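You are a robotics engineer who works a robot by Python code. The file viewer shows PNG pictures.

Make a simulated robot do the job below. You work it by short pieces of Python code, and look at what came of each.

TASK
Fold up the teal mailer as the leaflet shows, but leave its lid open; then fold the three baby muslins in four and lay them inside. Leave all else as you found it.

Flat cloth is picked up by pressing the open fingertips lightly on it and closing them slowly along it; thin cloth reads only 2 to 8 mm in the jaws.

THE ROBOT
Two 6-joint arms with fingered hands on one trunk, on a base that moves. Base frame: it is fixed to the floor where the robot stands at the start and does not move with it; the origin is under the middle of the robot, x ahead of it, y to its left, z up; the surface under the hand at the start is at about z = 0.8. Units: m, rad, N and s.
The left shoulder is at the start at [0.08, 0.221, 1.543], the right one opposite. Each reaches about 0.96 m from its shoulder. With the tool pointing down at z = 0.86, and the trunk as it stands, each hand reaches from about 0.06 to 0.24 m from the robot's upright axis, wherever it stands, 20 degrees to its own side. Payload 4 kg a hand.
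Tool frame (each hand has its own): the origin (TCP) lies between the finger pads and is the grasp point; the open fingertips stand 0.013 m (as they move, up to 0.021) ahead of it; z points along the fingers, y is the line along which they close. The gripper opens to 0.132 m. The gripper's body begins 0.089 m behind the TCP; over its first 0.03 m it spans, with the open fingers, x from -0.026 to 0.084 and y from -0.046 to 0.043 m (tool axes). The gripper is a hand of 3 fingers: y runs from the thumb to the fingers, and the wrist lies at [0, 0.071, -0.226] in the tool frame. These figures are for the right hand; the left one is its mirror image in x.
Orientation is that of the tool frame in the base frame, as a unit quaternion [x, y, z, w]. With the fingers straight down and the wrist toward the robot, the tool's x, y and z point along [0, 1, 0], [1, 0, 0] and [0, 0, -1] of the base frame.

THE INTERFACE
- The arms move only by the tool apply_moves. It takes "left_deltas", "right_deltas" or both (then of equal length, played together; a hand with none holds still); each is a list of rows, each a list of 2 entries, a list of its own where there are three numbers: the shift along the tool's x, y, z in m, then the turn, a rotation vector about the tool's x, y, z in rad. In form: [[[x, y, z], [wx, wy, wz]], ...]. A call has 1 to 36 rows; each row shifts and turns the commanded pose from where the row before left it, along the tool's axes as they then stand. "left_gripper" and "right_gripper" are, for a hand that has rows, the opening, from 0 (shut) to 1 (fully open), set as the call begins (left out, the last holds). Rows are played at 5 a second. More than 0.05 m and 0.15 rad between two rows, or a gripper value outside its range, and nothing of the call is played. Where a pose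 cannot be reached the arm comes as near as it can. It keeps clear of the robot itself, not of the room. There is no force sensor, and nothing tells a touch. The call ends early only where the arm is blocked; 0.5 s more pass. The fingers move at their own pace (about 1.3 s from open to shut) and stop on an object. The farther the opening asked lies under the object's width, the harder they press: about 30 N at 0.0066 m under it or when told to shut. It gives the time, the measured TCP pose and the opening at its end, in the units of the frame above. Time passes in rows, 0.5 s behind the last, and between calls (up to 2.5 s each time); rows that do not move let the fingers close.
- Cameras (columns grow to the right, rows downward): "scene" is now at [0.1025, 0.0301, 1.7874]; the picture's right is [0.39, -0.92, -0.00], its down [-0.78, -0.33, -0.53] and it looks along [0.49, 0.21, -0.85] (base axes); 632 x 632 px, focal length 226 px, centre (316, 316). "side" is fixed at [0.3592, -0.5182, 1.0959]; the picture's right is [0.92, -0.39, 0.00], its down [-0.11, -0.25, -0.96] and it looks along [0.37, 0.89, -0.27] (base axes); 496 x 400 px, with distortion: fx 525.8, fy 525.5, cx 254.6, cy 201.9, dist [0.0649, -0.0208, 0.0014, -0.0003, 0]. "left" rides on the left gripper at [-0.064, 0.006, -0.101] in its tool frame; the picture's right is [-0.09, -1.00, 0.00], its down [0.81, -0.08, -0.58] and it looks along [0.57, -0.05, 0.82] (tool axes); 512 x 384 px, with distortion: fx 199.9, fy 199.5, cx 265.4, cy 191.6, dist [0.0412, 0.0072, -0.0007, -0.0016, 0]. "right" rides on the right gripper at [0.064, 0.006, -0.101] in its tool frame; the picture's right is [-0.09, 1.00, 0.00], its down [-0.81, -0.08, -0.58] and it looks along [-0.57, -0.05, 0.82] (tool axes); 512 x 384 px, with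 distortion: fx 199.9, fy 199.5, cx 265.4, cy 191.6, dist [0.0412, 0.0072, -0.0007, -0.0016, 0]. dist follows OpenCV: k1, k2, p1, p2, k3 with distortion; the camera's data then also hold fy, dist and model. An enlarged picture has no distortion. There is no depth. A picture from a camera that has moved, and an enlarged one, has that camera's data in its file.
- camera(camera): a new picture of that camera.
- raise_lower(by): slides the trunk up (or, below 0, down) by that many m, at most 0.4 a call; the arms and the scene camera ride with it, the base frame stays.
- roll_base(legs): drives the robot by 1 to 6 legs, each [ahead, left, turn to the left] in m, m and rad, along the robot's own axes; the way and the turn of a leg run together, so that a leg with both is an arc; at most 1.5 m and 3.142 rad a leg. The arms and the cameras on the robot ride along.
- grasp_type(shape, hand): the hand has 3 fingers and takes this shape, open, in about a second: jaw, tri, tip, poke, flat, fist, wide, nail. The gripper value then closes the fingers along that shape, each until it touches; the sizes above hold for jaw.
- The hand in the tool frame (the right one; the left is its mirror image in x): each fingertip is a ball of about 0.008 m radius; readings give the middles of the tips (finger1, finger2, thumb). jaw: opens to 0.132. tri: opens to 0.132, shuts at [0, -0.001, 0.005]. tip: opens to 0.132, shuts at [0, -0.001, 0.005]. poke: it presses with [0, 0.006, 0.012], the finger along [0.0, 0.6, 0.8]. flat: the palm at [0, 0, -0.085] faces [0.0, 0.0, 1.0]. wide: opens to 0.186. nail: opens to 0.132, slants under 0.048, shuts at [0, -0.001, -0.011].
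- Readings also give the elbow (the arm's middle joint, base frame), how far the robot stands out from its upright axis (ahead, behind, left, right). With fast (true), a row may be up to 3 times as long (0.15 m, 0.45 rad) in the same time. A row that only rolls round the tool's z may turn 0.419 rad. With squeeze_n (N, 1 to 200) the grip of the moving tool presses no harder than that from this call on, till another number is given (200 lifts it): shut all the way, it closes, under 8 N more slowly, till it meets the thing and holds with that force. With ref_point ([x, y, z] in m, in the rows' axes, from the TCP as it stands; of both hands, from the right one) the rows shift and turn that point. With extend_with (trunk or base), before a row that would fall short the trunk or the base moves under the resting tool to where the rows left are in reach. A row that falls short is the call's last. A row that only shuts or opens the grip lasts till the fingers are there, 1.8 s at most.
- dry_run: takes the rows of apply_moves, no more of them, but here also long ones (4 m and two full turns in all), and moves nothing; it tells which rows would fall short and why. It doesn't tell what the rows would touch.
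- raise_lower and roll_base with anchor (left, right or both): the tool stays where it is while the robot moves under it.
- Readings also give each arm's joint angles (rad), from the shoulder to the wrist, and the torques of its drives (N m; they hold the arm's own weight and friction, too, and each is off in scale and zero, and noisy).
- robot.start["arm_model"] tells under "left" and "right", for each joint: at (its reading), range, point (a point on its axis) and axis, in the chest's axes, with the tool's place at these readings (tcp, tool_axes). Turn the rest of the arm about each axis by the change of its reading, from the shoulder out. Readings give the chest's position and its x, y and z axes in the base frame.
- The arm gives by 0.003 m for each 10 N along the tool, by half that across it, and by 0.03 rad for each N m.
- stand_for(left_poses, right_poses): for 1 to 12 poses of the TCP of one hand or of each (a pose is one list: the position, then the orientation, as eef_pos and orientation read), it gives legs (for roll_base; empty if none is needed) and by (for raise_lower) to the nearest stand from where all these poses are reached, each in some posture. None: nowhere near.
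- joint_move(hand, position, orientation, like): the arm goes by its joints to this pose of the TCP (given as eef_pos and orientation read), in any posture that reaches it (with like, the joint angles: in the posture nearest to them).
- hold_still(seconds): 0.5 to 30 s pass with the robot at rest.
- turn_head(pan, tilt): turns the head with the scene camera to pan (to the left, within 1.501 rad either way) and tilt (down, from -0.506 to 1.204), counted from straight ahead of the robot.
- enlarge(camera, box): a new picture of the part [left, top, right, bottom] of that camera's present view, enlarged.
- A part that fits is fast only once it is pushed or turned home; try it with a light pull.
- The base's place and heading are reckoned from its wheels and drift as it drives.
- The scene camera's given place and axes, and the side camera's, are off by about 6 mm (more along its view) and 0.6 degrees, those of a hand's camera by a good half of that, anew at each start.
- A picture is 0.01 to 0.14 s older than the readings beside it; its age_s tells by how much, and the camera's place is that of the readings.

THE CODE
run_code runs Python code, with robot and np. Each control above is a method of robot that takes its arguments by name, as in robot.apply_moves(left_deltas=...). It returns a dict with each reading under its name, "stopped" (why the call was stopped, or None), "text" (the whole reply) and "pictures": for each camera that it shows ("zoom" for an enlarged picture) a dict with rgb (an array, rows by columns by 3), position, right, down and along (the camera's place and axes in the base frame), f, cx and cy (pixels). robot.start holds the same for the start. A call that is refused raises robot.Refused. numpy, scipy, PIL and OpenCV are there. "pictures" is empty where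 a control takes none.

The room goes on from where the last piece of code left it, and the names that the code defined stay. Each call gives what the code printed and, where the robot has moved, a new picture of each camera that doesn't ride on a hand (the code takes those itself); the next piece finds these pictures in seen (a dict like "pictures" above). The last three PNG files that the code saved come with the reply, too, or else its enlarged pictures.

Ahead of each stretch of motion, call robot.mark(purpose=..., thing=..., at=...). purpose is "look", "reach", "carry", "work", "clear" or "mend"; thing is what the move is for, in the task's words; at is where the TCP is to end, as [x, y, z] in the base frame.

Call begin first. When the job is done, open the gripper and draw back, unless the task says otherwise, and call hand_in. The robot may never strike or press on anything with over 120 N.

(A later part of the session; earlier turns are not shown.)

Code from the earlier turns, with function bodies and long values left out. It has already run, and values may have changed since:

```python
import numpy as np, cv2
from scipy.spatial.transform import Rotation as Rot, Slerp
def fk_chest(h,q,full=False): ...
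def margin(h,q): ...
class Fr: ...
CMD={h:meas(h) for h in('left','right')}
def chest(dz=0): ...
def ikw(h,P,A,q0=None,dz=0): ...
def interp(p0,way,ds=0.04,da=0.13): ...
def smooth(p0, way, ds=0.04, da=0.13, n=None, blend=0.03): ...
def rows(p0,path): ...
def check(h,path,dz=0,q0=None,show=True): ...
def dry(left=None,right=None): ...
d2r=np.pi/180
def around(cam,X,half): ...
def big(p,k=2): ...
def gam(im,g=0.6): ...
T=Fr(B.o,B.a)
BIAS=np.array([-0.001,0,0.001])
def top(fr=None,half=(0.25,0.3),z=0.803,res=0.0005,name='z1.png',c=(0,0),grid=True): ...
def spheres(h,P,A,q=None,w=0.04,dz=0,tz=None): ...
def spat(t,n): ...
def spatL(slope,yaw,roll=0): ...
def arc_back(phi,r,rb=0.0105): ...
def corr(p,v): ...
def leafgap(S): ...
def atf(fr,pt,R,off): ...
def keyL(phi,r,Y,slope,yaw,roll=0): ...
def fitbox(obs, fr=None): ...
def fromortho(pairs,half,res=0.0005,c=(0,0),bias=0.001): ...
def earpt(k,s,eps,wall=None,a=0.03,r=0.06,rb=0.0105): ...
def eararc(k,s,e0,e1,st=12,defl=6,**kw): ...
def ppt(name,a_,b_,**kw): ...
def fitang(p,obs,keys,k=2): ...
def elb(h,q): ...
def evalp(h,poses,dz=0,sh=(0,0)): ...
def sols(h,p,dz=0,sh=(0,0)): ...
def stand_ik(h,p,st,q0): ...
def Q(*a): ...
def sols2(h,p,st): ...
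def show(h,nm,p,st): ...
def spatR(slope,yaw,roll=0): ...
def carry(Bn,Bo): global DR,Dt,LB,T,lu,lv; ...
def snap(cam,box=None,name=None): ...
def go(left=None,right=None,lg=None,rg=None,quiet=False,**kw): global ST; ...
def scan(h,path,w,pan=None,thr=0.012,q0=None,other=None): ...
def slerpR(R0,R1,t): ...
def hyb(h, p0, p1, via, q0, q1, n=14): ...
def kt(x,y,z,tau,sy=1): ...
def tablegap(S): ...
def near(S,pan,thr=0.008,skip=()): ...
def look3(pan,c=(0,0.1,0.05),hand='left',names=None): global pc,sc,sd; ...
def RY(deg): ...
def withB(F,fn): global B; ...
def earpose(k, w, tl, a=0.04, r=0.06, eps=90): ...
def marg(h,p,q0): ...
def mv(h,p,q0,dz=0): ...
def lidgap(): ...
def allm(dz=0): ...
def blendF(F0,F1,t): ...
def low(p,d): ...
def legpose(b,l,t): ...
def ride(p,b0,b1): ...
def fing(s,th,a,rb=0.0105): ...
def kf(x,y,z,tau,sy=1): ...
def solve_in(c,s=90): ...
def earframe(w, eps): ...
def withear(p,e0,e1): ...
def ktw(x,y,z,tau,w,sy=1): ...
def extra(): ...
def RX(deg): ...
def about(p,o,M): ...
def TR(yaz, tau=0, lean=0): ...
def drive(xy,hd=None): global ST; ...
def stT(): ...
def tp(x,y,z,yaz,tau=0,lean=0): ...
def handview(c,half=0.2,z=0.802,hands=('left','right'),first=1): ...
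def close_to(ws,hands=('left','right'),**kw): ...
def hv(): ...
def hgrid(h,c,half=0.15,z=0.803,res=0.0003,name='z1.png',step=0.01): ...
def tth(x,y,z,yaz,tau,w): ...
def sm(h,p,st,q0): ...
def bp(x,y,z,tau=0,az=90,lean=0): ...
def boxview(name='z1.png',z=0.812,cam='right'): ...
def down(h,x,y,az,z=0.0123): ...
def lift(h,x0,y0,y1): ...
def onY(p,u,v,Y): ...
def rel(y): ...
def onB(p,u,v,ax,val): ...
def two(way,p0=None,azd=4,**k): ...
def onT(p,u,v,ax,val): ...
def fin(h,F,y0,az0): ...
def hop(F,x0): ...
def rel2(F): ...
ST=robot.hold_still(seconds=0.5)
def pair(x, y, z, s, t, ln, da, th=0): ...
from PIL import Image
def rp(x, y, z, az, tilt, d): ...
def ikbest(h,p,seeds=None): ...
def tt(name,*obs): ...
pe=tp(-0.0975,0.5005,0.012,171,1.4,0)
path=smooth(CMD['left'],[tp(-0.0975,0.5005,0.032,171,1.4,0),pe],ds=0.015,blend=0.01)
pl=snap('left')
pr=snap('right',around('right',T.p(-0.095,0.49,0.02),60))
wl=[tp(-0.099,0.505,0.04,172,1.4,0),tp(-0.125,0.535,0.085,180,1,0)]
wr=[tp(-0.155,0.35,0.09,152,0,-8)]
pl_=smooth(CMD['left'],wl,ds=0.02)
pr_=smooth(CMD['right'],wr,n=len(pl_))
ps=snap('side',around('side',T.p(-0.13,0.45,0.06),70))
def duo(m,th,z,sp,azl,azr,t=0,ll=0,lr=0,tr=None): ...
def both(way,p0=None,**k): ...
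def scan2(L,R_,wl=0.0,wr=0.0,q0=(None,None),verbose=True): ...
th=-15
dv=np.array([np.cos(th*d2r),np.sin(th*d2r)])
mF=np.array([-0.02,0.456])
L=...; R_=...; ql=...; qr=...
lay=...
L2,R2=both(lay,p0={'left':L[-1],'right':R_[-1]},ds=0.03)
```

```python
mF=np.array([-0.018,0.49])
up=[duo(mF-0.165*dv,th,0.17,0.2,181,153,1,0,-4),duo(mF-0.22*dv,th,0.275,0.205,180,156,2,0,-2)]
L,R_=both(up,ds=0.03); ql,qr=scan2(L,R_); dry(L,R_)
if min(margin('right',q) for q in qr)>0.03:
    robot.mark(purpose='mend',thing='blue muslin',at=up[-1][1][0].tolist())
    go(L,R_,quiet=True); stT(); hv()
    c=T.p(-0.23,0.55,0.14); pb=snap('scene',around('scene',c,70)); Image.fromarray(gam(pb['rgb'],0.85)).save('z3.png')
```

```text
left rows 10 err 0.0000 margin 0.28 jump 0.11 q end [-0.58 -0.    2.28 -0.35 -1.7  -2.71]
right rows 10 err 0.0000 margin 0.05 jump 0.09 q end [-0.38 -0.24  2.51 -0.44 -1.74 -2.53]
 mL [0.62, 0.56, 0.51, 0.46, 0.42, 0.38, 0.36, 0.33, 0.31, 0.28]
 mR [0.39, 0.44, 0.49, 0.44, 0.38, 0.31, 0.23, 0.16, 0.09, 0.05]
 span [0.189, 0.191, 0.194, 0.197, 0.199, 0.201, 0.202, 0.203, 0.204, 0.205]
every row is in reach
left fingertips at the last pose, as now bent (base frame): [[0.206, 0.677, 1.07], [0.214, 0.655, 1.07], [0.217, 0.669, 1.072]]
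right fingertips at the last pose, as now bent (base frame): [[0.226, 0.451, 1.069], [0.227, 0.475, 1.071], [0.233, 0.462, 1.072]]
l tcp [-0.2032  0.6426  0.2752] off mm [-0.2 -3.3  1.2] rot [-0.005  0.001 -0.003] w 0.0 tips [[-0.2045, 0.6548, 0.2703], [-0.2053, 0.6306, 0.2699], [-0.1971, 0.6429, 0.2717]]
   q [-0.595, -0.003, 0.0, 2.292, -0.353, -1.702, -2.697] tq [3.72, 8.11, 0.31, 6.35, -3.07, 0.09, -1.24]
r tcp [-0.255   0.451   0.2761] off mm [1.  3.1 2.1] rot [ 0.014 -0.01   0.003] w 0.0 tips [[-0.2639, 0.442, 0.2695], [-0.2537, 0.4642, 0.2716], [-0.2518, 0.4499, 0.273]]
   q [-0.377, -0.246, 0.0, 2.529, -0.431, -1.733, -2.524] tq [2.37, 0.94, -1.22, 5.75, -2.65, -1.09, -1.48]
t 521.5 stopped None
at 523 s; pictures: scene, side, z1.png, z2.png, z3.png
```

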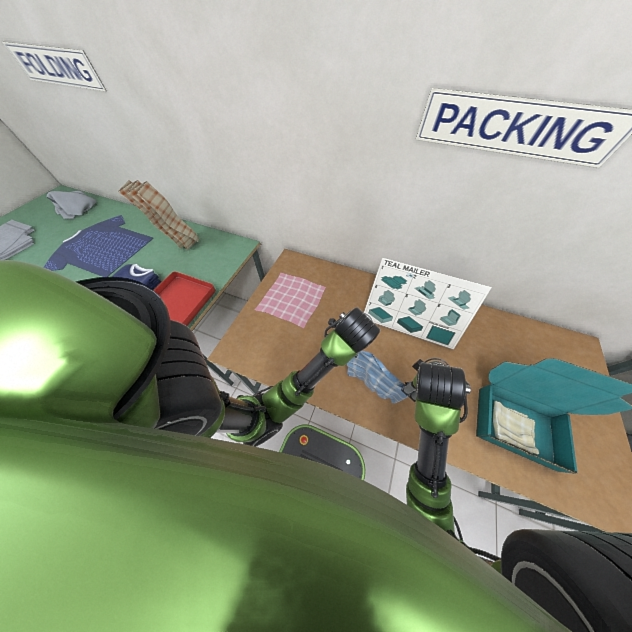

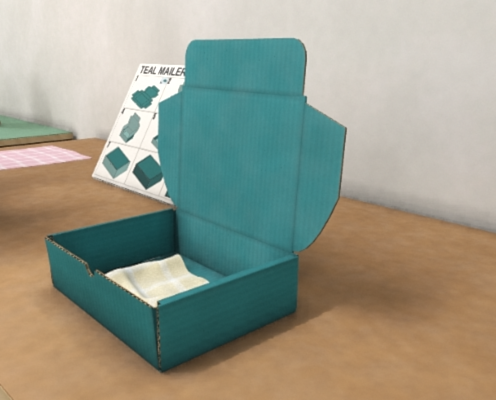

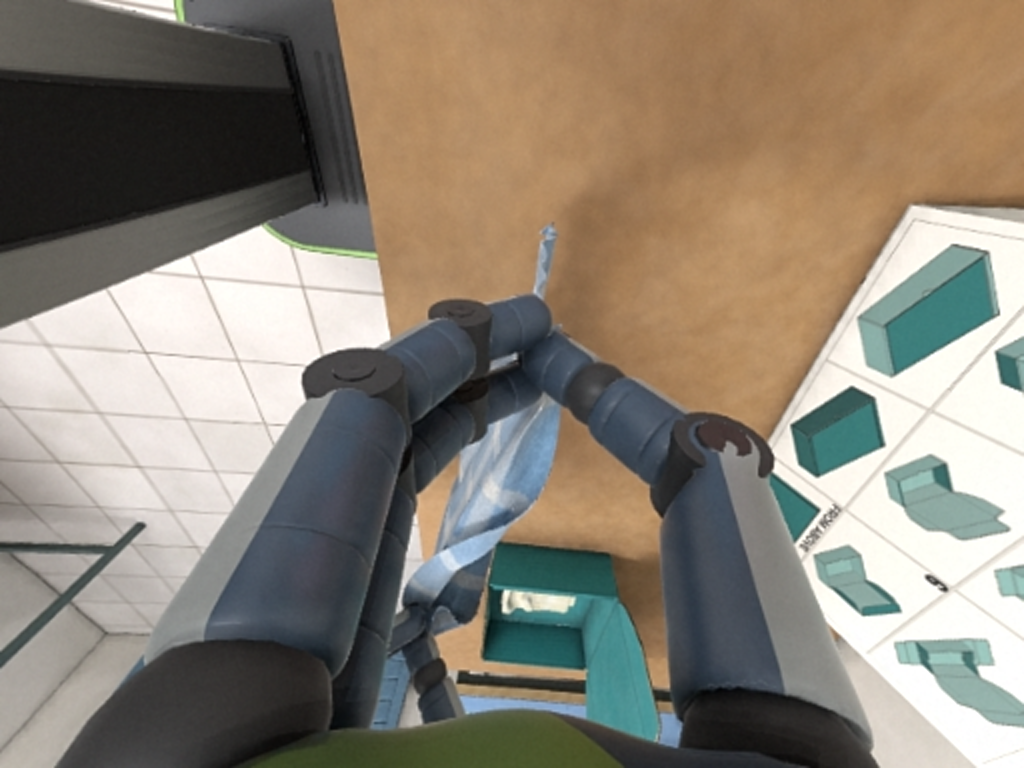

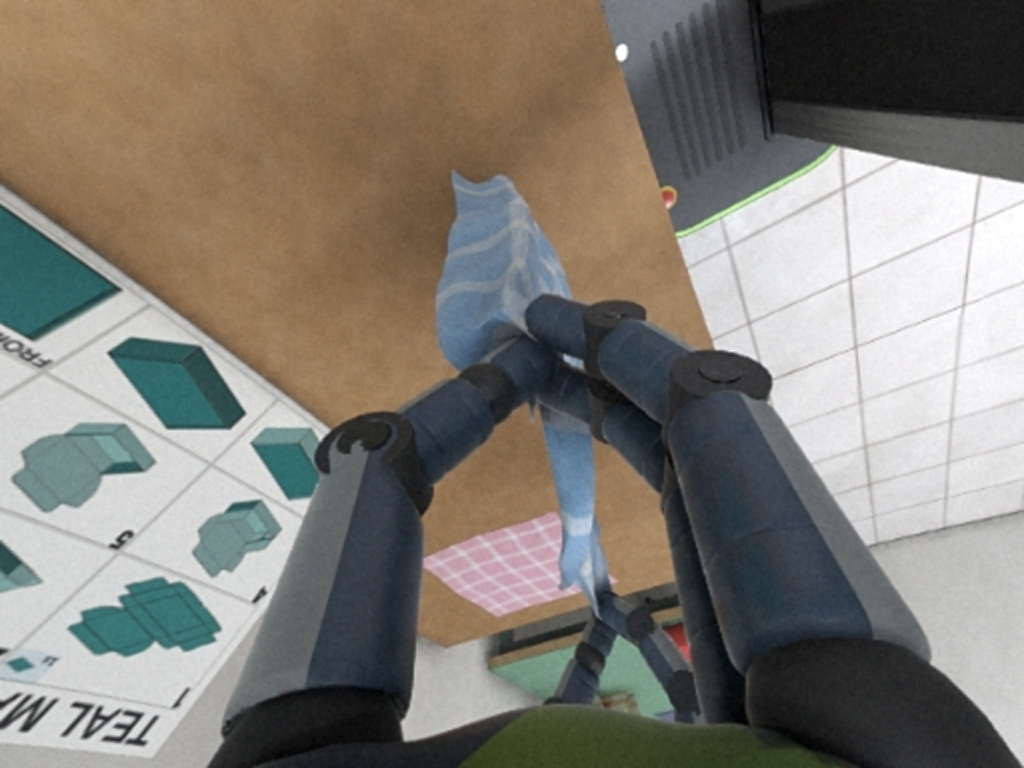

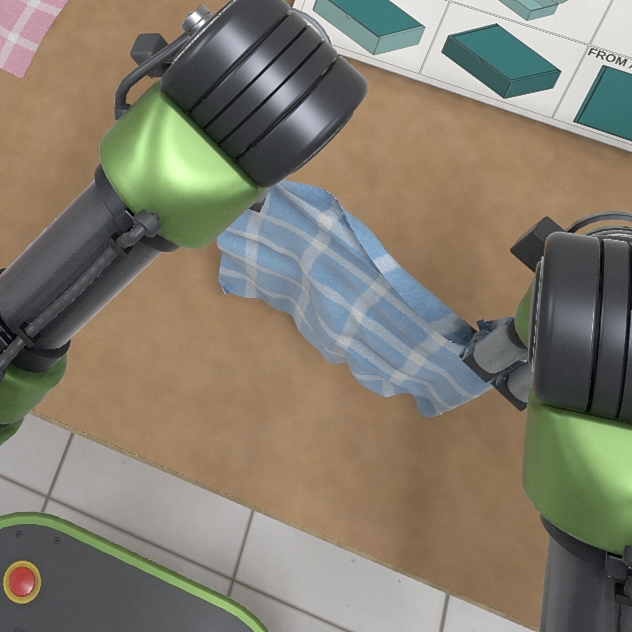

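```python
lay=[duo(mF+s*dv,th,z,sp,azl,azr,t,0,-1) for s,z,t,sp,azl,azr in((-0.19,0.228,2,0.195,179,156),(-0.10,0.14,4,0.196,176,158),(-0.015,0.072,6,0.196,174,160),(0.038,0.046,6,0.196,174,160),(0.018,0.024,3,0.196,174,160))]
L,R_=both(lay,ds=0.03,blend=0.02); ql,qr=scan2(L,R_); dry(L,R_)
print(T.inv(L[-1][0]),[round(leafgap(spheres('left',*p,q,0.0)),3) for p,q in zip(L[-4:],ql[-4:])])
if min(margin('left',q) for q in ql)>0.05:
    robot.mark(purpose='mend',thing='blue muslin',at=lay[-1][1][0].tolist())
    go(L,R_,quiet=True); stT(); hv()
    p=top(T,half=(0.22,0.22),c=(-0.12,0.5),res=0.0005,name='z3.png')
```

```text
left rows 14 err 0.0000 margin 0.28 jump 0.23 q end [-0.44  0.59  0.67 -0.32 -0.67 -2.61]
13 [0.142 0.587 0.023]  table:9(#0)   
right rows 14 err 0.0000 margin 0.10 jump 0.13 q end [-0.06  0.22  1.25 -0.3  -0.88 -2.61]
13 [0.097 0.397 0.023]  table:9(#0)   
 mL [0.3, 0.32, 0.32, 0.31, 0.3, 0.3, 0.29, 0.28, 0.28, 0.28, 0.28, 0.31, 0.37, 0.39]
 mR [0.1, 0.18, 0.26, 0.35, 0.44, 0.42, 0.41, 0.39, 0.37, 0.35, 0.34, 0.33, 0.36, 0.39]
 span [0.202, 0.198, 0.195, 0.195, 0.196, 0.196, 0.196, 0.196, 0.196, 0.196, 0.196, 0.196, 0.196, 0.196]
every row is in reach
left fingertips at the last pose, as now bent (base frame): [[0.444, 0.697, 0.819], [0.45, 0.674, 0.819], [0.455, 0.687, 0.821]]
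right fingertips at the last pose, as now bent (base frame): [[0.463, 0.479, 0.818], [0.463, 0.503, 0.82], [0.47, 0.491, 0.821]]
[0.0258 0.58   0.023 ] [0.087, 0.06, 0.042, 0.046]
l tcp [0.026  0.5795 0.0244] off mm [ 0.2 -0.5  1.4] rot [-0.003  0.004 -0.002] w 0.0 tips [[0.0258, 0.5918, 0.0195], [0.0225, 0.5678, 0.0191], [0.032, 0.5792, 0.0208]]
   q [-0.443, 0.567, 0.0, 0.723, -0.314, -0.698, -2.621] tq [2.3, 19.63, 0.35, 6.67, -1.29, 0.15, -0.54]
r tcp [-0.0254  0.3926  0.025 ] off mm [-0.4  1.9  2. ] rot [ 0.005 -0.003 -0.   ] w 0.0 tips [[-0.0339, 0.3828, 0.0188], [-0.0252, 0.4057, 0.0202], [-0.0222, 0.3916, 0.0218]]
   q [-0.061, 0.195, 0.0, 1.29, -0.293, -0.892, -2.609] tq [0.93, 13.51, -1.52, 6.34, -1.38, 0.0, -0.57]
t 527.0 stopped None
at 527 s; pictures: scene, side, z1.png, z2.png, z3.png
```

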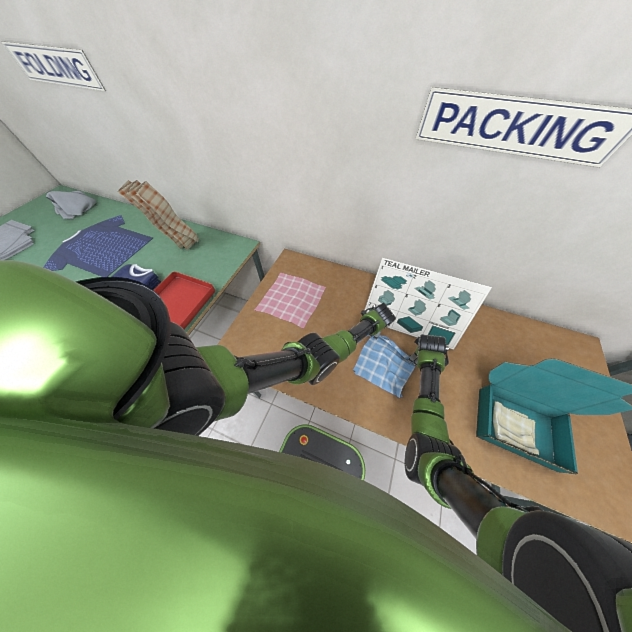

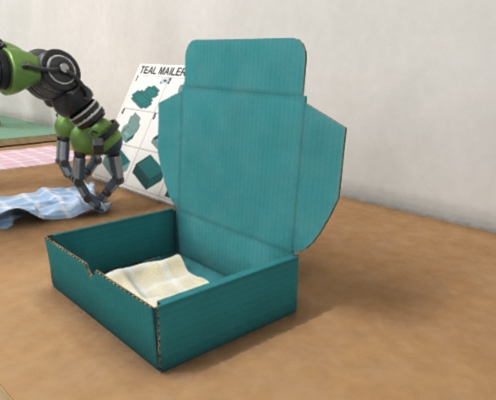

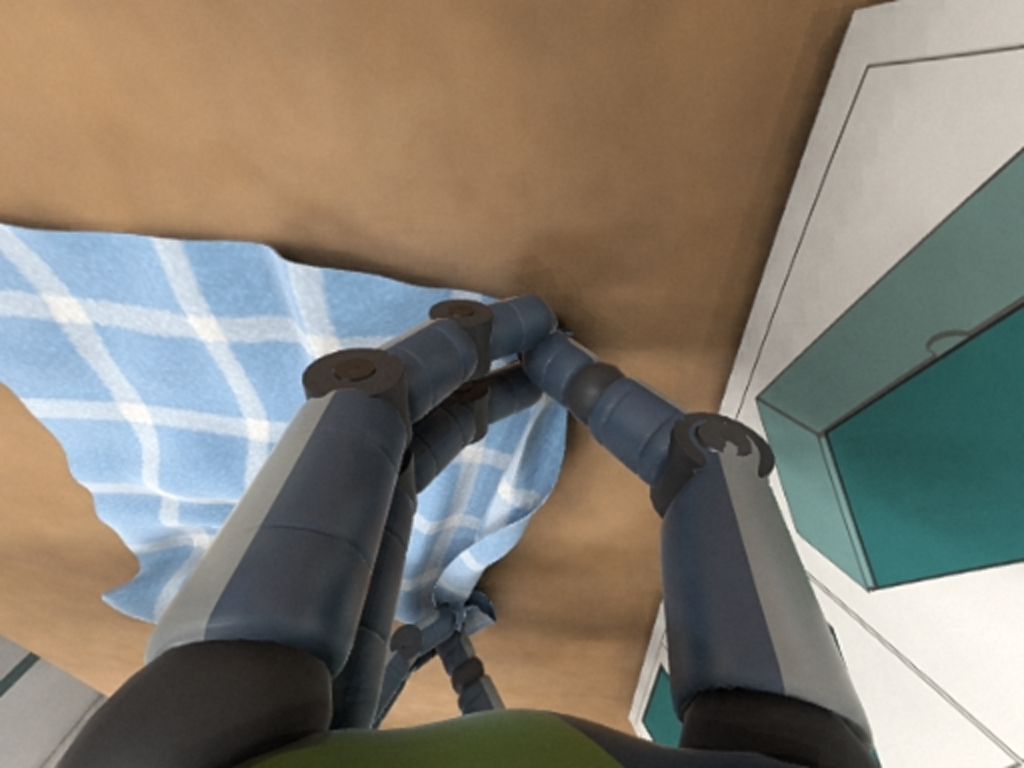

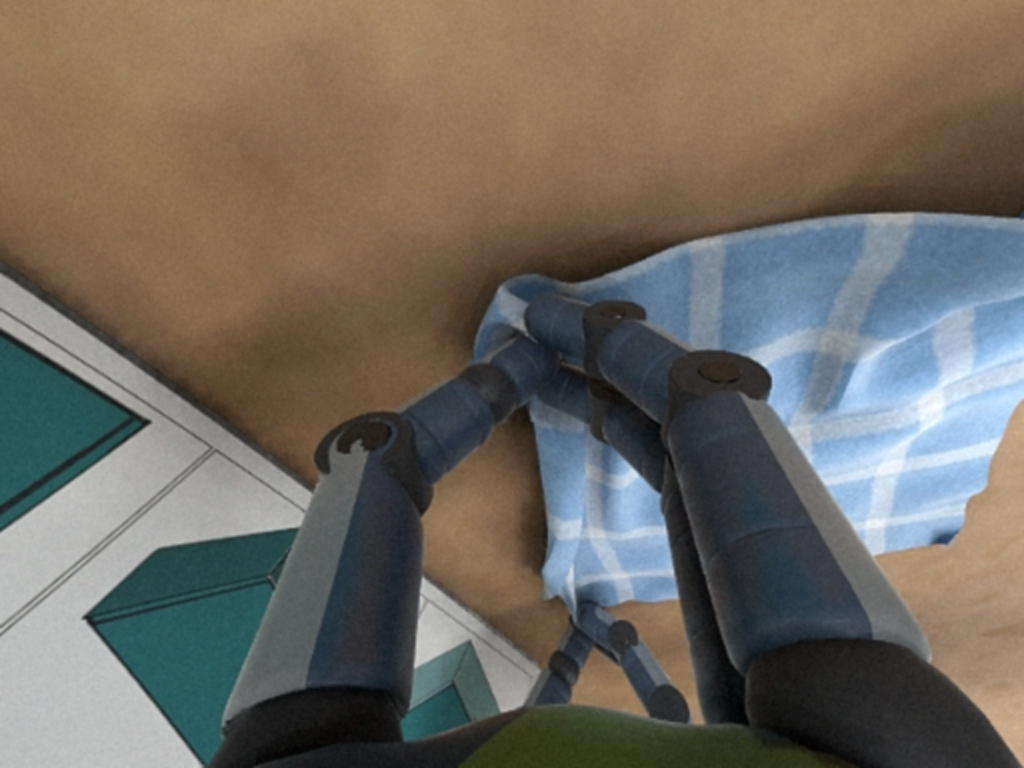

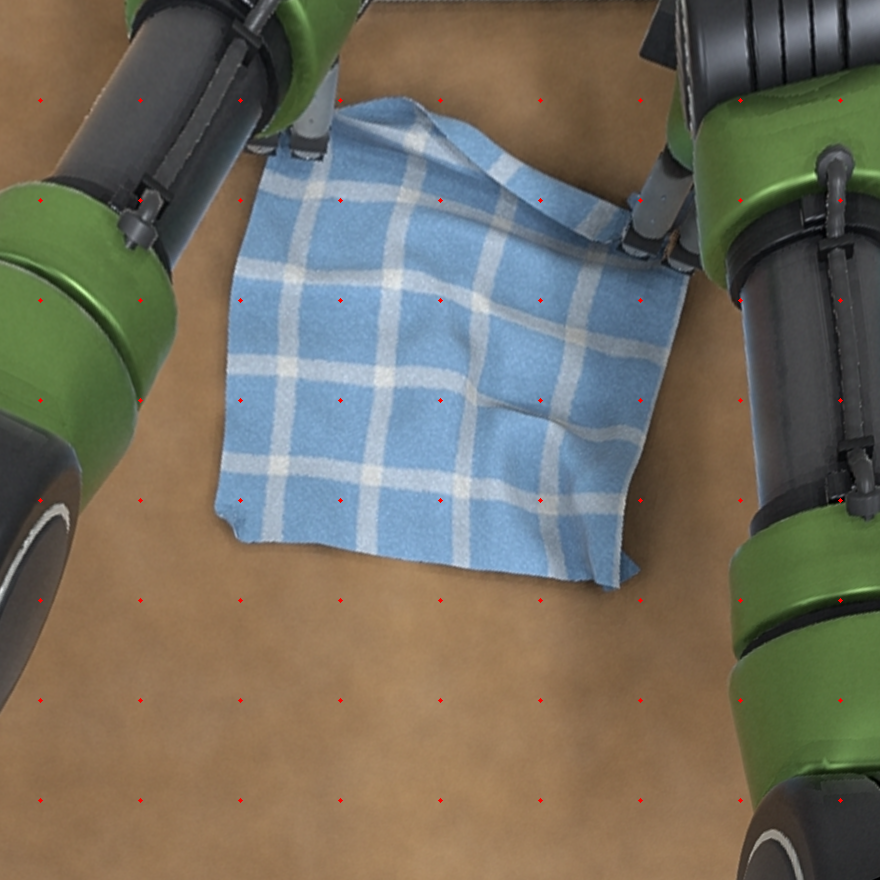

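```python
ps=snap('side',[0,160,130,265]); Image.fromarray(big({'rgb':gam(ps['rgb'],0.8)},2)).save('z1.png')
pb=snap('scene',around('scene',T.p(-0.08,0.47,0.0),42)); Image.fromarray(big({'rgb':gam(pb['rgb'],0.9)},1.5)).save('z2.png')
pr=snap('right',[330,60,512,197]); Image.fromarray(big(pr,2)).save('z3.png')
```

```text
at 527 s; pictures: z1.png, z2.png, z3.png
```

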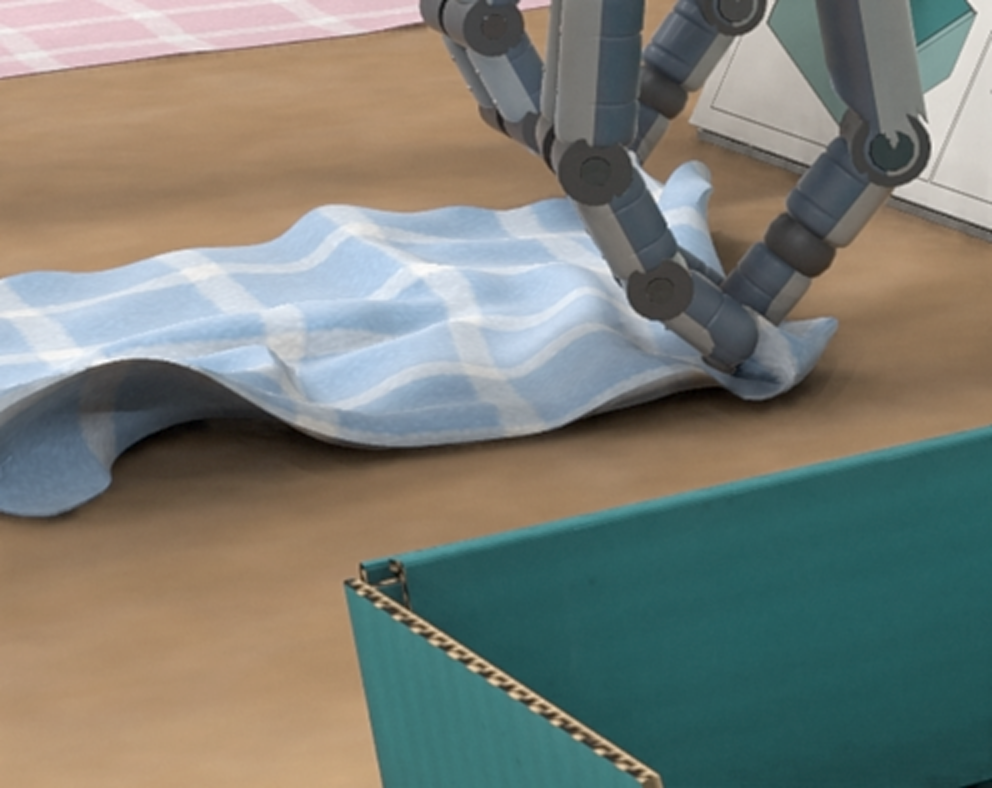

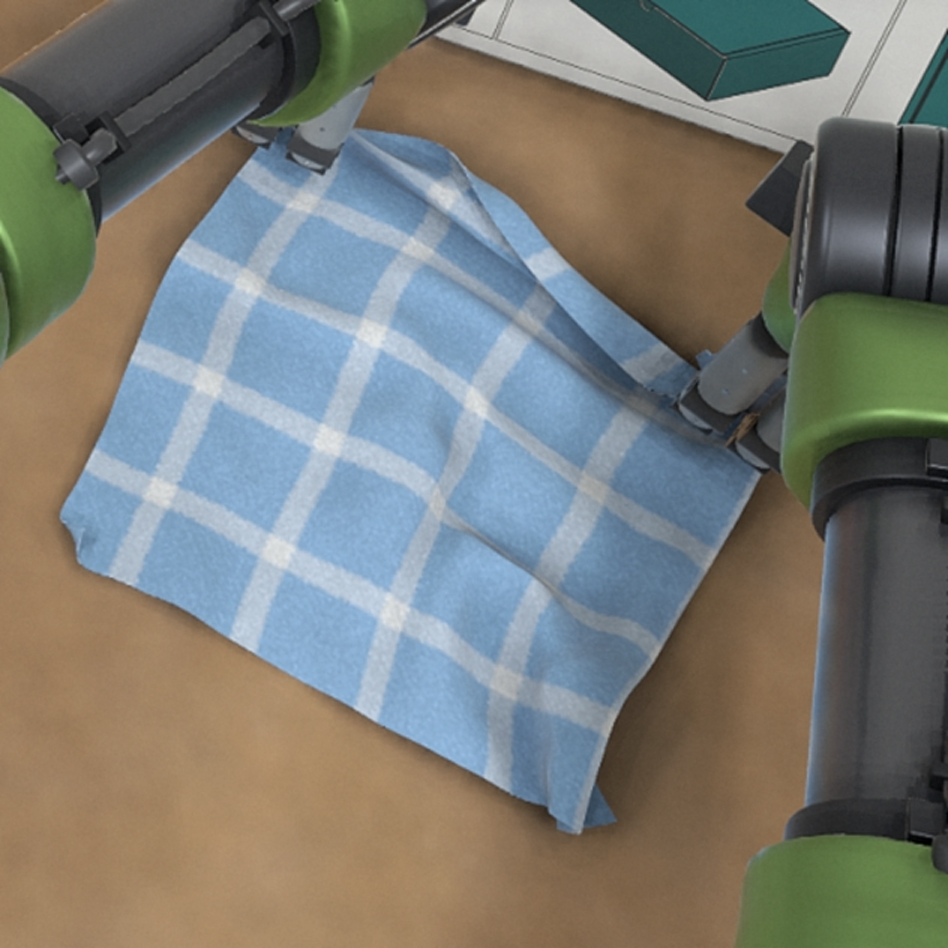

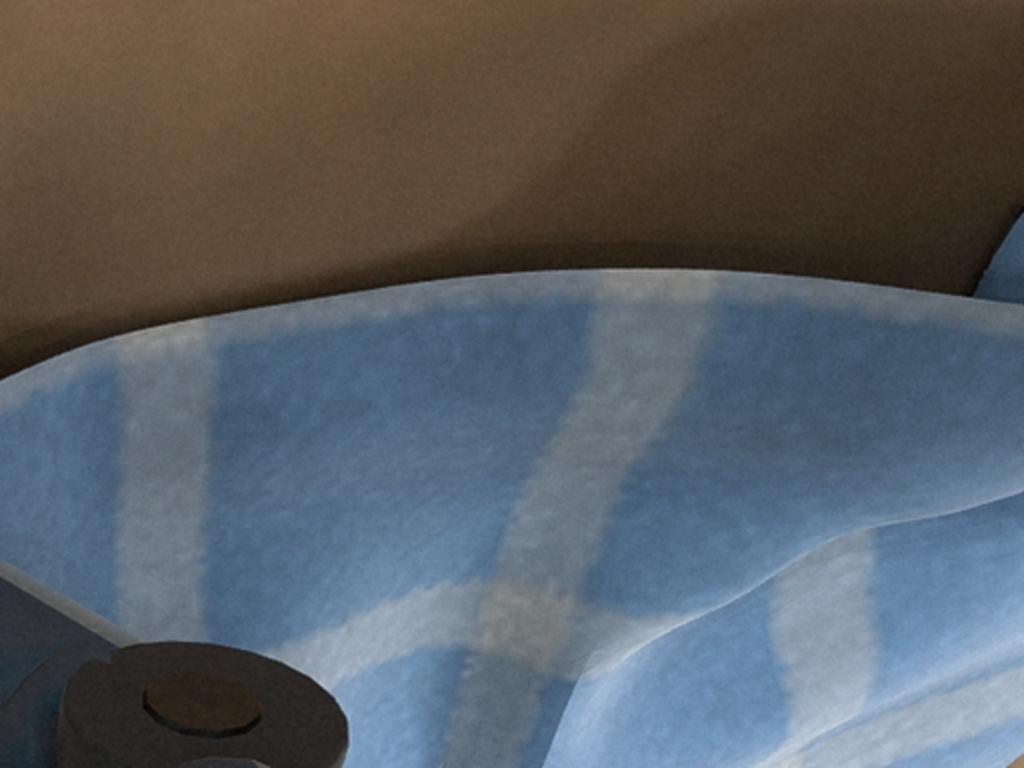

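```python
P=T.inv(CMD['right'][0]+T.R@BIAS); print(P)
w=[tp(P[0],P[1],0.024,160,3,-1)]*2
path=w+smooth(w[0],[tp(P[0]+0.002,P[1]-0.003,0.045,158,2,0),tp(P[0]+0.005,P[1]-0.02,0.08,150,1.4,0)],ds=0.02)
scan('right',path,0.025,other=spheres('left',*CMD['left'],np.array(ST['left_joint angles']),0))
robot.mark(purpose='mend',thing='blue muslin',at=path[-1][0].tolist())
go(right=path,rg=0.025/0.132,quiet=True); stT()
ps=snap('side',[0,160,130,265]); Image.fromarray(big({'rgb':gam(ps['rgb'],0.8)},2)).save('z1.png')
pb=snap('scene',around('scene',T.p(-0.08,0.45,0.0),42)); Image.fromarray(big({'rgb':gam(pb['rgb'],0.9)},1.5)).save('z2.png')
pr=snap('right'); Image.fromarray(big(pr,2)).save('z3.png')
```

```text
[-0.026   0.3907  0.024 ]
right rows 7 err 0.0000 margin 0.39 jump 0.05 q end [-0.05  0.21  1.43 -0.4  -1.08 -2.48]
0 [0.097 0.397 0.023]  table:8(#0)   
1 [0.097 0.397 0.023]  table:8(#0)   
l tcp [0.0268 0.5801 0.0239] off mm [1.  0.1 0.9] rot [ 0.     0.003 -0.001] w 0.0 tips [[0.0266, 0.5924, 0.0191], [0.0234, 0.5684, 0.0186], [0.0328, 0.5797, 0.0203]]
   q [-0.443, 0.567, 0.0, 0.724, -0.316, -0.698, -2.62] tq [-1.06, 19.18, 0.04, 6.38, -0.17, 0.44, -0.26]
r tcp [-0.0201  0.3709  0.08  ] off mm [-0.1  0.3  1. ] rot [ 0.002 -0.001  0.001] w 0.0257 tips [[-0.0433, 0.3697, 0.0758], [-0.0315, 0.3912, 0.076], [-0.0024, 0.3614, 0.0752]]
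   q [-0.049, 0.192, 0.0, 1.454, -0.387, -1.082, -2.489] tq [-0.28, 14.29, -1.4, 7.62, -0.29, 0.34, -0.04]
t 529.7 stopped None
at 530 s; pictures: scene, side, z1.png, z2.png, z3.png
```

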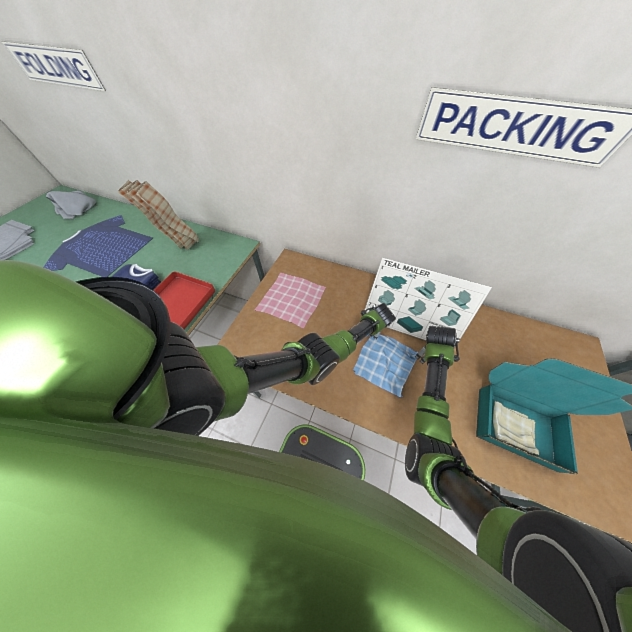

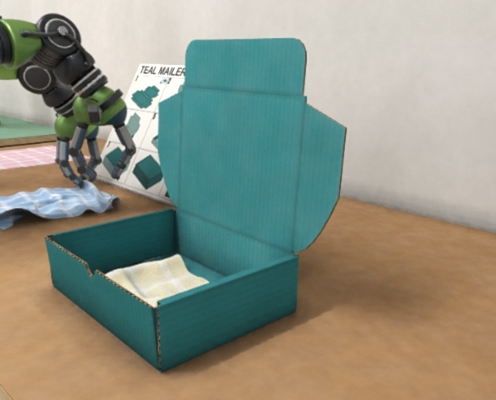

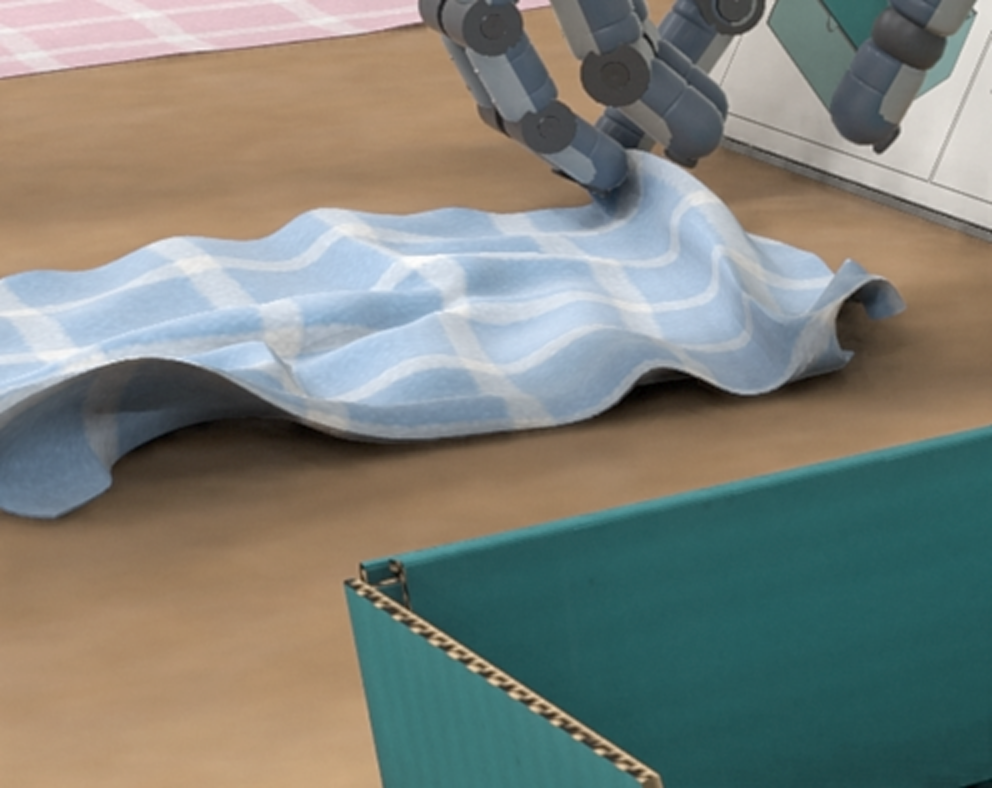

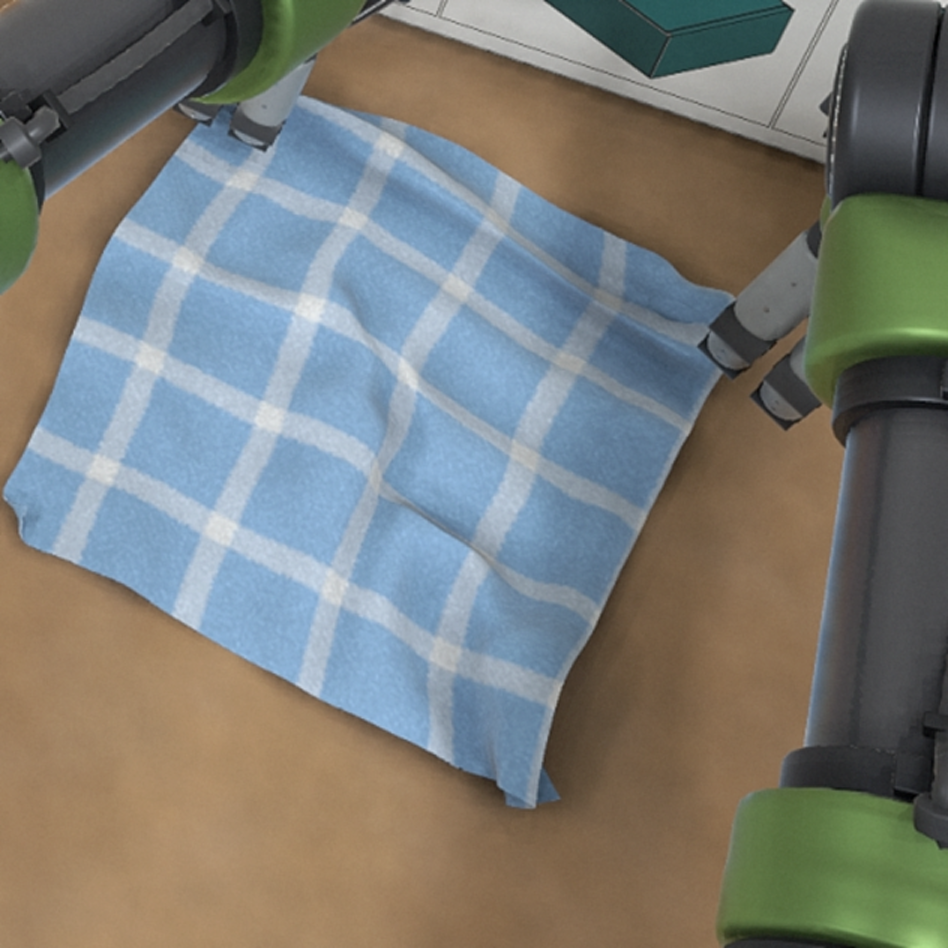

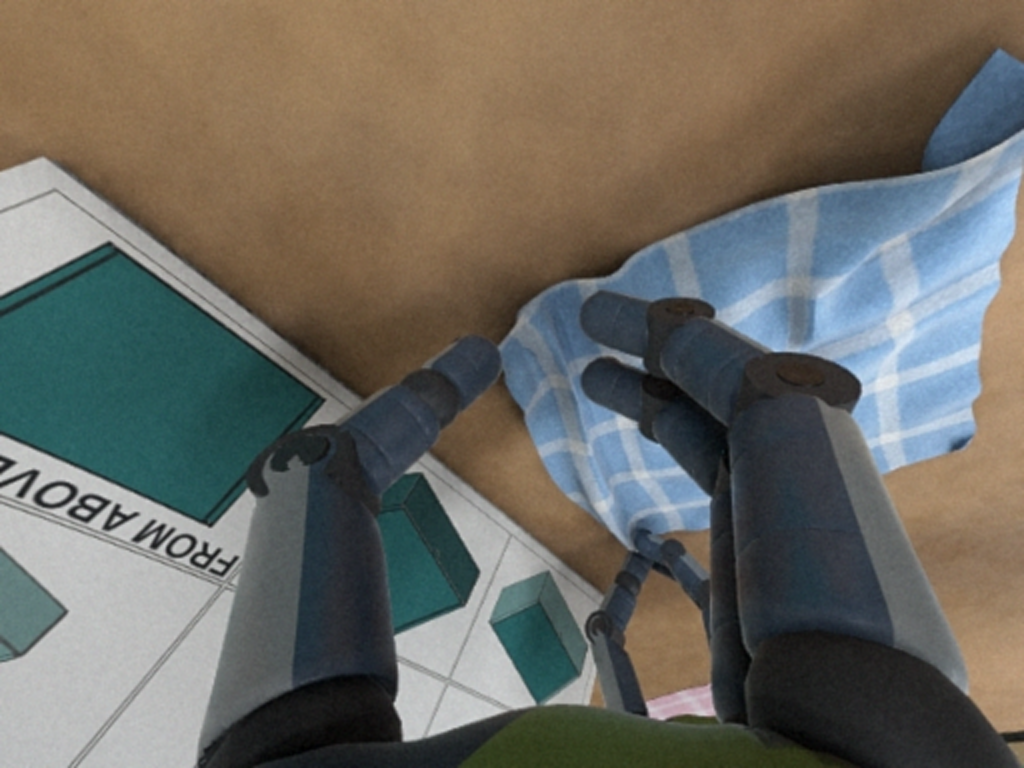

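```python
ps=snap('side',[62,175,128,228]); Image.fromarray(big({'rgb':gam(ps['rgb'],0.6)},2)).save('z1.png')
ps2=snap('side',[0,190,66,243]); Image.fromarray(big({'rgb':gam(ps2['rgb'],0.6)},2)).save('z2.png')
pl=snap('left',around('left',T.p(-0.01,0.39,0.01),45)); Image.fromarray(big({'rgb':gam(pl['rgb'],0.7)},2)).save('z3.png')
```

```text
at 530 s; pictures: z1.png, z2.png, z3.png
```

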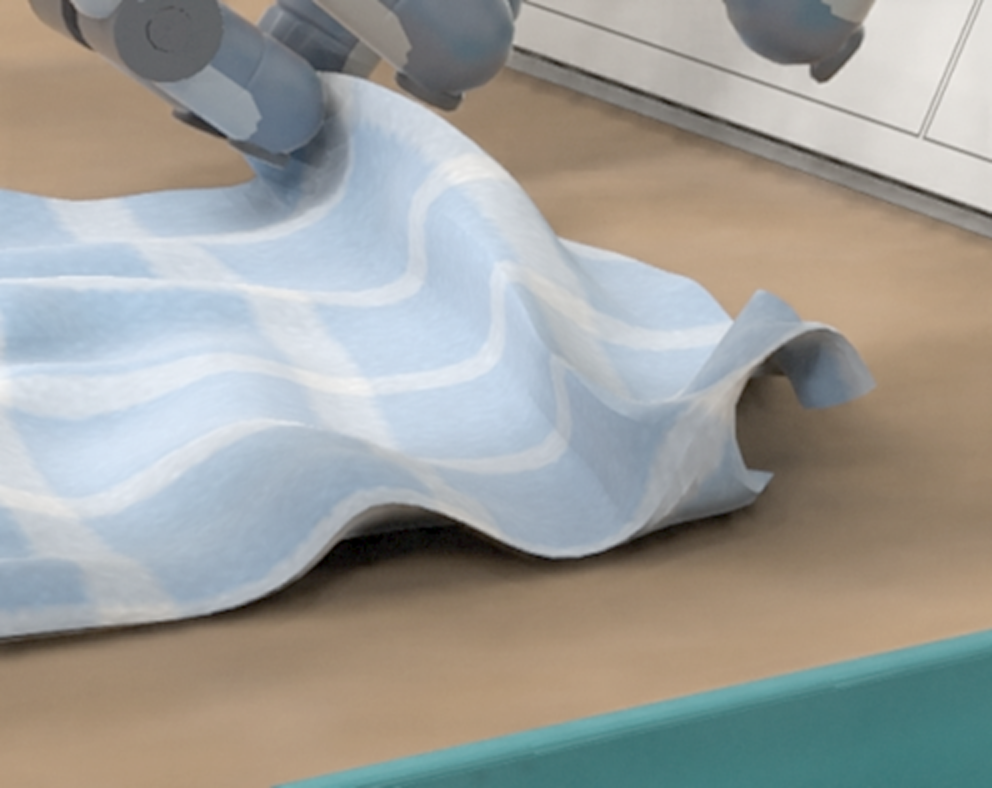

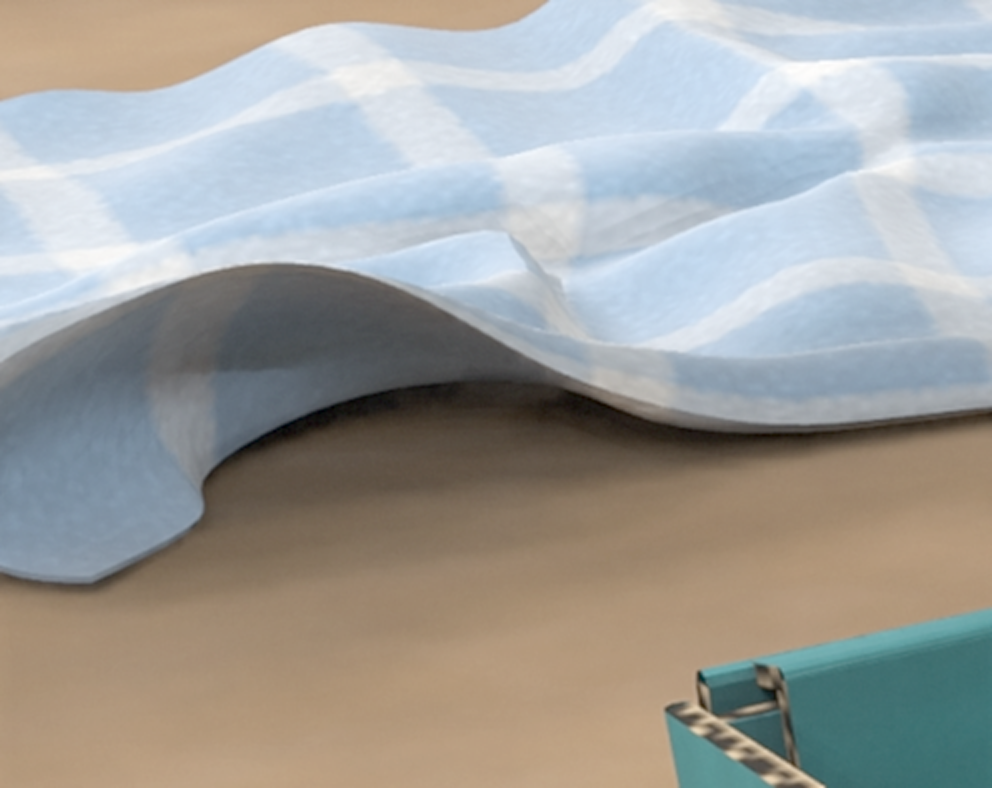

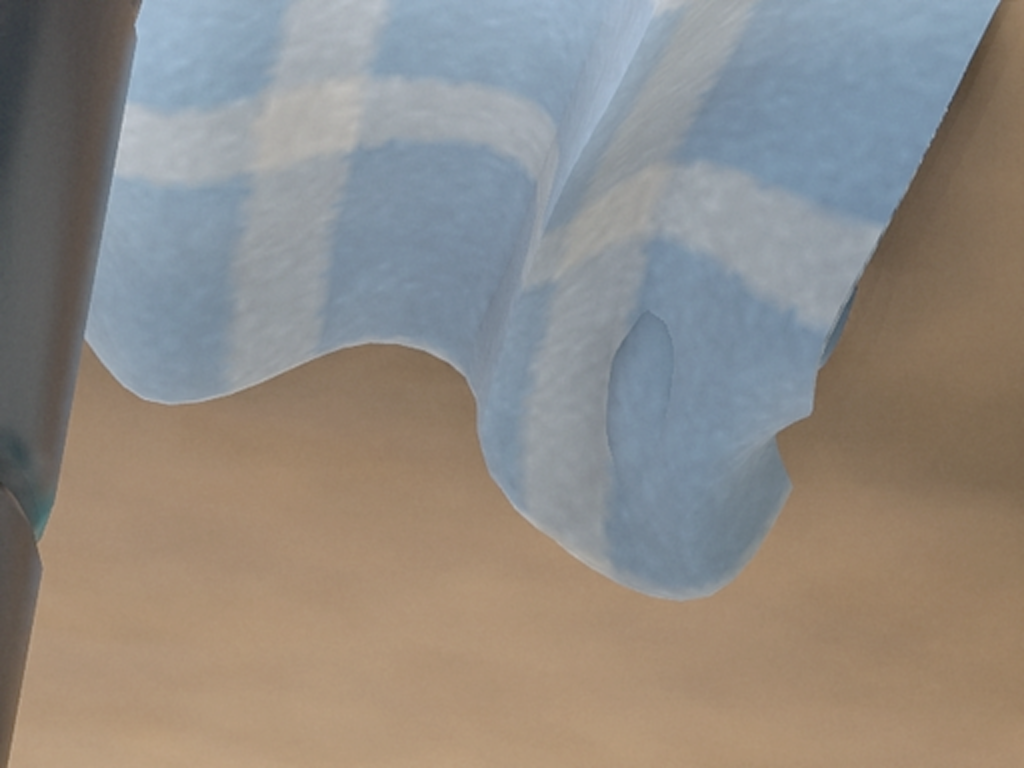

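```python
col=[(508,178,0.004),(497,222,0.012),(457,290,0.005),(408,380,0.012),(376,475,0.012),(333,588,0.004),(311,693,0.004)]
for u,v,z in col: print(onT(pb,u/1.5,v/1.5,2,z))
def seeds(h): return [[a,0.2,0,1.4,0,-1.0,s] for s in(-2.4,-1.2,0,1.2,2.4) for a in(-0.4,0.2)]
for h,p in(('right',tp(0.005,0.465,0.012,263,1.4)),('right',tp(-0.02,0.47,0.16,263,1.4)),('left',tp(-0.165,0.485,0.012,83,1.4)),('left',tp(-0.19,0.49,0.16,83,1.4))):
    q,e=ikbest(h,p,seeds(h)); print(h,q.round(2),'e %.4f m %.2f'%(e,margin(h,q)))
print(ST['left_joint angles'],ST['right_joint angles'])
```

```text
[0.045 0.467 0.004]
[0.02  0.468 0.012]
[-0.011  0.475  0.005]
[-0.058  0.485  0.012]
[-0.1    0.488  0.012]
[-0.144  0.491  0.004]
[-0.184  0.489  0.004]
right [-0.04  0.5   0.    0.78  0.71 -1.25  1.51] e 0.0000 m 0.74
right [-0.05  0.35  0.    1.45  0.66 -1.65  1.85] e 0.0000 m 0.36
left [-0.63  0.26  0.    1.15  0.65 -1.14  1.88] e 0.0000 m 0.87
left [-0.65  0.18  0.    1.7   0.57 -1.5   2.17] e 0.0000 m 0.50
[-0.443, 0.567, 0.0, 0.724, -0.316, -0.698, -2.62] [-0.049, 0.192, 0.0, 1.454, -0.387, -1.082, -2.489]
at 530 s; pictures: none, as the robot has not moved
```

```python
def fkw(h,q):
    c,R=chest(); P,A=fk_chest(h,q); return c+R@P,R@A
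def rollpath(h,p0,q0,p1,q1,via,n,lead=0.0,tail=0.0):
    # orientation from the joints' straight way, position through the via points; eased
    from scipy.interpolate import PchipInterpolator
    pts=np.array([p0[0]]+[T.p(*v[1]) for v in via]+[p1[0]]); ts=[0]+[v[0] for v in via]+[1]
    f=PchipInterpolator(ts,pts); out=[]
    E0=Rot.from_matrix(p0[1]@fkw(h,q0)[1].T).as_rotvec(); E1=Rot.from_matrix(p1[1]@fkw(h,q1)[1].T).as_rotvec()
    for i in range(1,n+1):
        t=i/n; s=np.clip((t-lead)/(1-lead-tail),0,1); s=0.55*s+0.45*(0.5-0.5*np.cos(np.pi*s))
        A=Rot.from_rotvec(E0*(1-s)+E1*s).as_matrix()@fkw(h,q0+(q1-q0)*s)[1]; out.append((f(t),A))
    return out
pR=tp(0.016,0.463,0.075,263,1.4); pL=tp(-0.157,0.487,0.075,87,1.4)
qR1,_=ikw('right',*pR,np.array([-0.04,0.5,0,0.78,0.71,-1.25,1.51])); qL1,_=ikw('left',*pL,np.array([-0.63,0.26,0,1.15,0.65,-1.14,1.88]))
qL0=np.array(ST['left_joint angles']); qR0=np.array(ST['right_joint angles'])
n=26; l0=T.inv(CMD['left'][0])
L=rollpath('left',CMD['left'],qL0,pL,qL1,[(0.075,l0+[0,0,0.001]),(0.2,(0.012,0.595,0.085)),(0.45,(-0.09,0.68,0.125)),(0.72,(-0.15,0.62,0.115))],n,lead=0.14,tail=0.04)
R_=rollpath('right',CMD['right'],qR0,pR,qR1,[(0.3,(-0.04,0.36,0.115)),(0.62,(-0.03,0.39,0.115))],n,lead=0.0,tail=0.12)
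ql,qr=scan2(L,R_,0.035,0.035)
for h,pa in(('left',L),('right',R_)):
    r=np.array(rows(CMD[h],pa)); print(h,np.linalg.norm(r[:,0],axis=1).max().round(3),np.linalg.norm(r[:,1],axis=1).max().round(3),'tilt',[int(np.degrees(np.arccos(-A[2,2]))) for _,A in pa])
print('low',min(spheres('left',*p,q,0.035)[:,2].min() for p,q in zip(L[5:],ql[5:]))-0.8,min(spheres('right',*p,q,0.035)[:,2].min() for p,q in zip(R_,qr))-0.8)
print(robot.dry_run(left_deltas=rows(CMD['left'],L),right_deltas=rows(CMD['right'],R_))['text'])
```

```text
left rows 26 err 0.0000 margin 0.33 jump 0.38 q end [-0.62  0.23  1.38  0.59 -1.26  2.06]
0 [0.142 0.587 0.023]  table:8(#0)   
1 [0.142 0.587 0.024]  table:9(#0)   
right rows 26 err 0.0000 margin 0.42 jump 0.28 q end [-0.03  0.47  1.02  0.67 -1.41  1.64]
 mL [0.39, 0.39, 0.35, 0.33, 0.41, 0.51, 0.64, 0.78, 0.87, 0.84, 0.82, 0.81, 0.79, 0.76, 0.72, 0.68, 0.66, 0.65, 0.66, 0.67, 0.65, 0.64, 0.64, 0.66, 0.69, 0.75]
 mR [0.58, 0.65, 0.74, 0.82, 0.8, 0.78, 0.76, 0.74, 0.72, 0.69, 0.66, 0.63, 0.59, 0.55, 0.51, 0.48, 0.45, 0.43, 0.42, 0.42, 0.44, 0.46, 0.49, 0.52, 0.55, 0.59]
 span [0.227, 0.232, 0.234, 0.236, 0.24, 0.247, 0.258, 0.273, 0.289, 0.303, 0.313, 0.315, 0.312, 0.305, 0.295, 0.284, 0.271, 0.259, 0.247, 0.234, 0.221, 0.208, 0.196, 0.185, 0.178, 0.175]
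left 0.027 0.299 tilt [2, 2, 2, 3, 9, 15, 23, 31, 40, 48, 55, 61, 65, 67, 67, 64, 59, 52, 44, 36, 28, 20, 12, 6, 1, 1]
right 0.013 0.254 tilt [5, 11, 17, 24, 31, 38, 44, 50, 54, 58, 59, 59, 57, 54, 49, 43, 36, 29, 23, 16, 10, 4, 1, 1, 1, 1]
low 0.06836527300427742 0.06836701116639632
every row is in reach
left fingertips at the last pose, as now bent (base frame): [[0.322, 0.541, 0.87], [0.299, 0.533, 0.87], [0.313, 0.529, 0.872]]
right fingertips at the last pose, as now bent (base frame): [[0.497, 0.556, 0.871], [0.474, 0.551, 0.871], [0.476, 0.593, 0.871]]
at 530 s; pictures: scene, side
```

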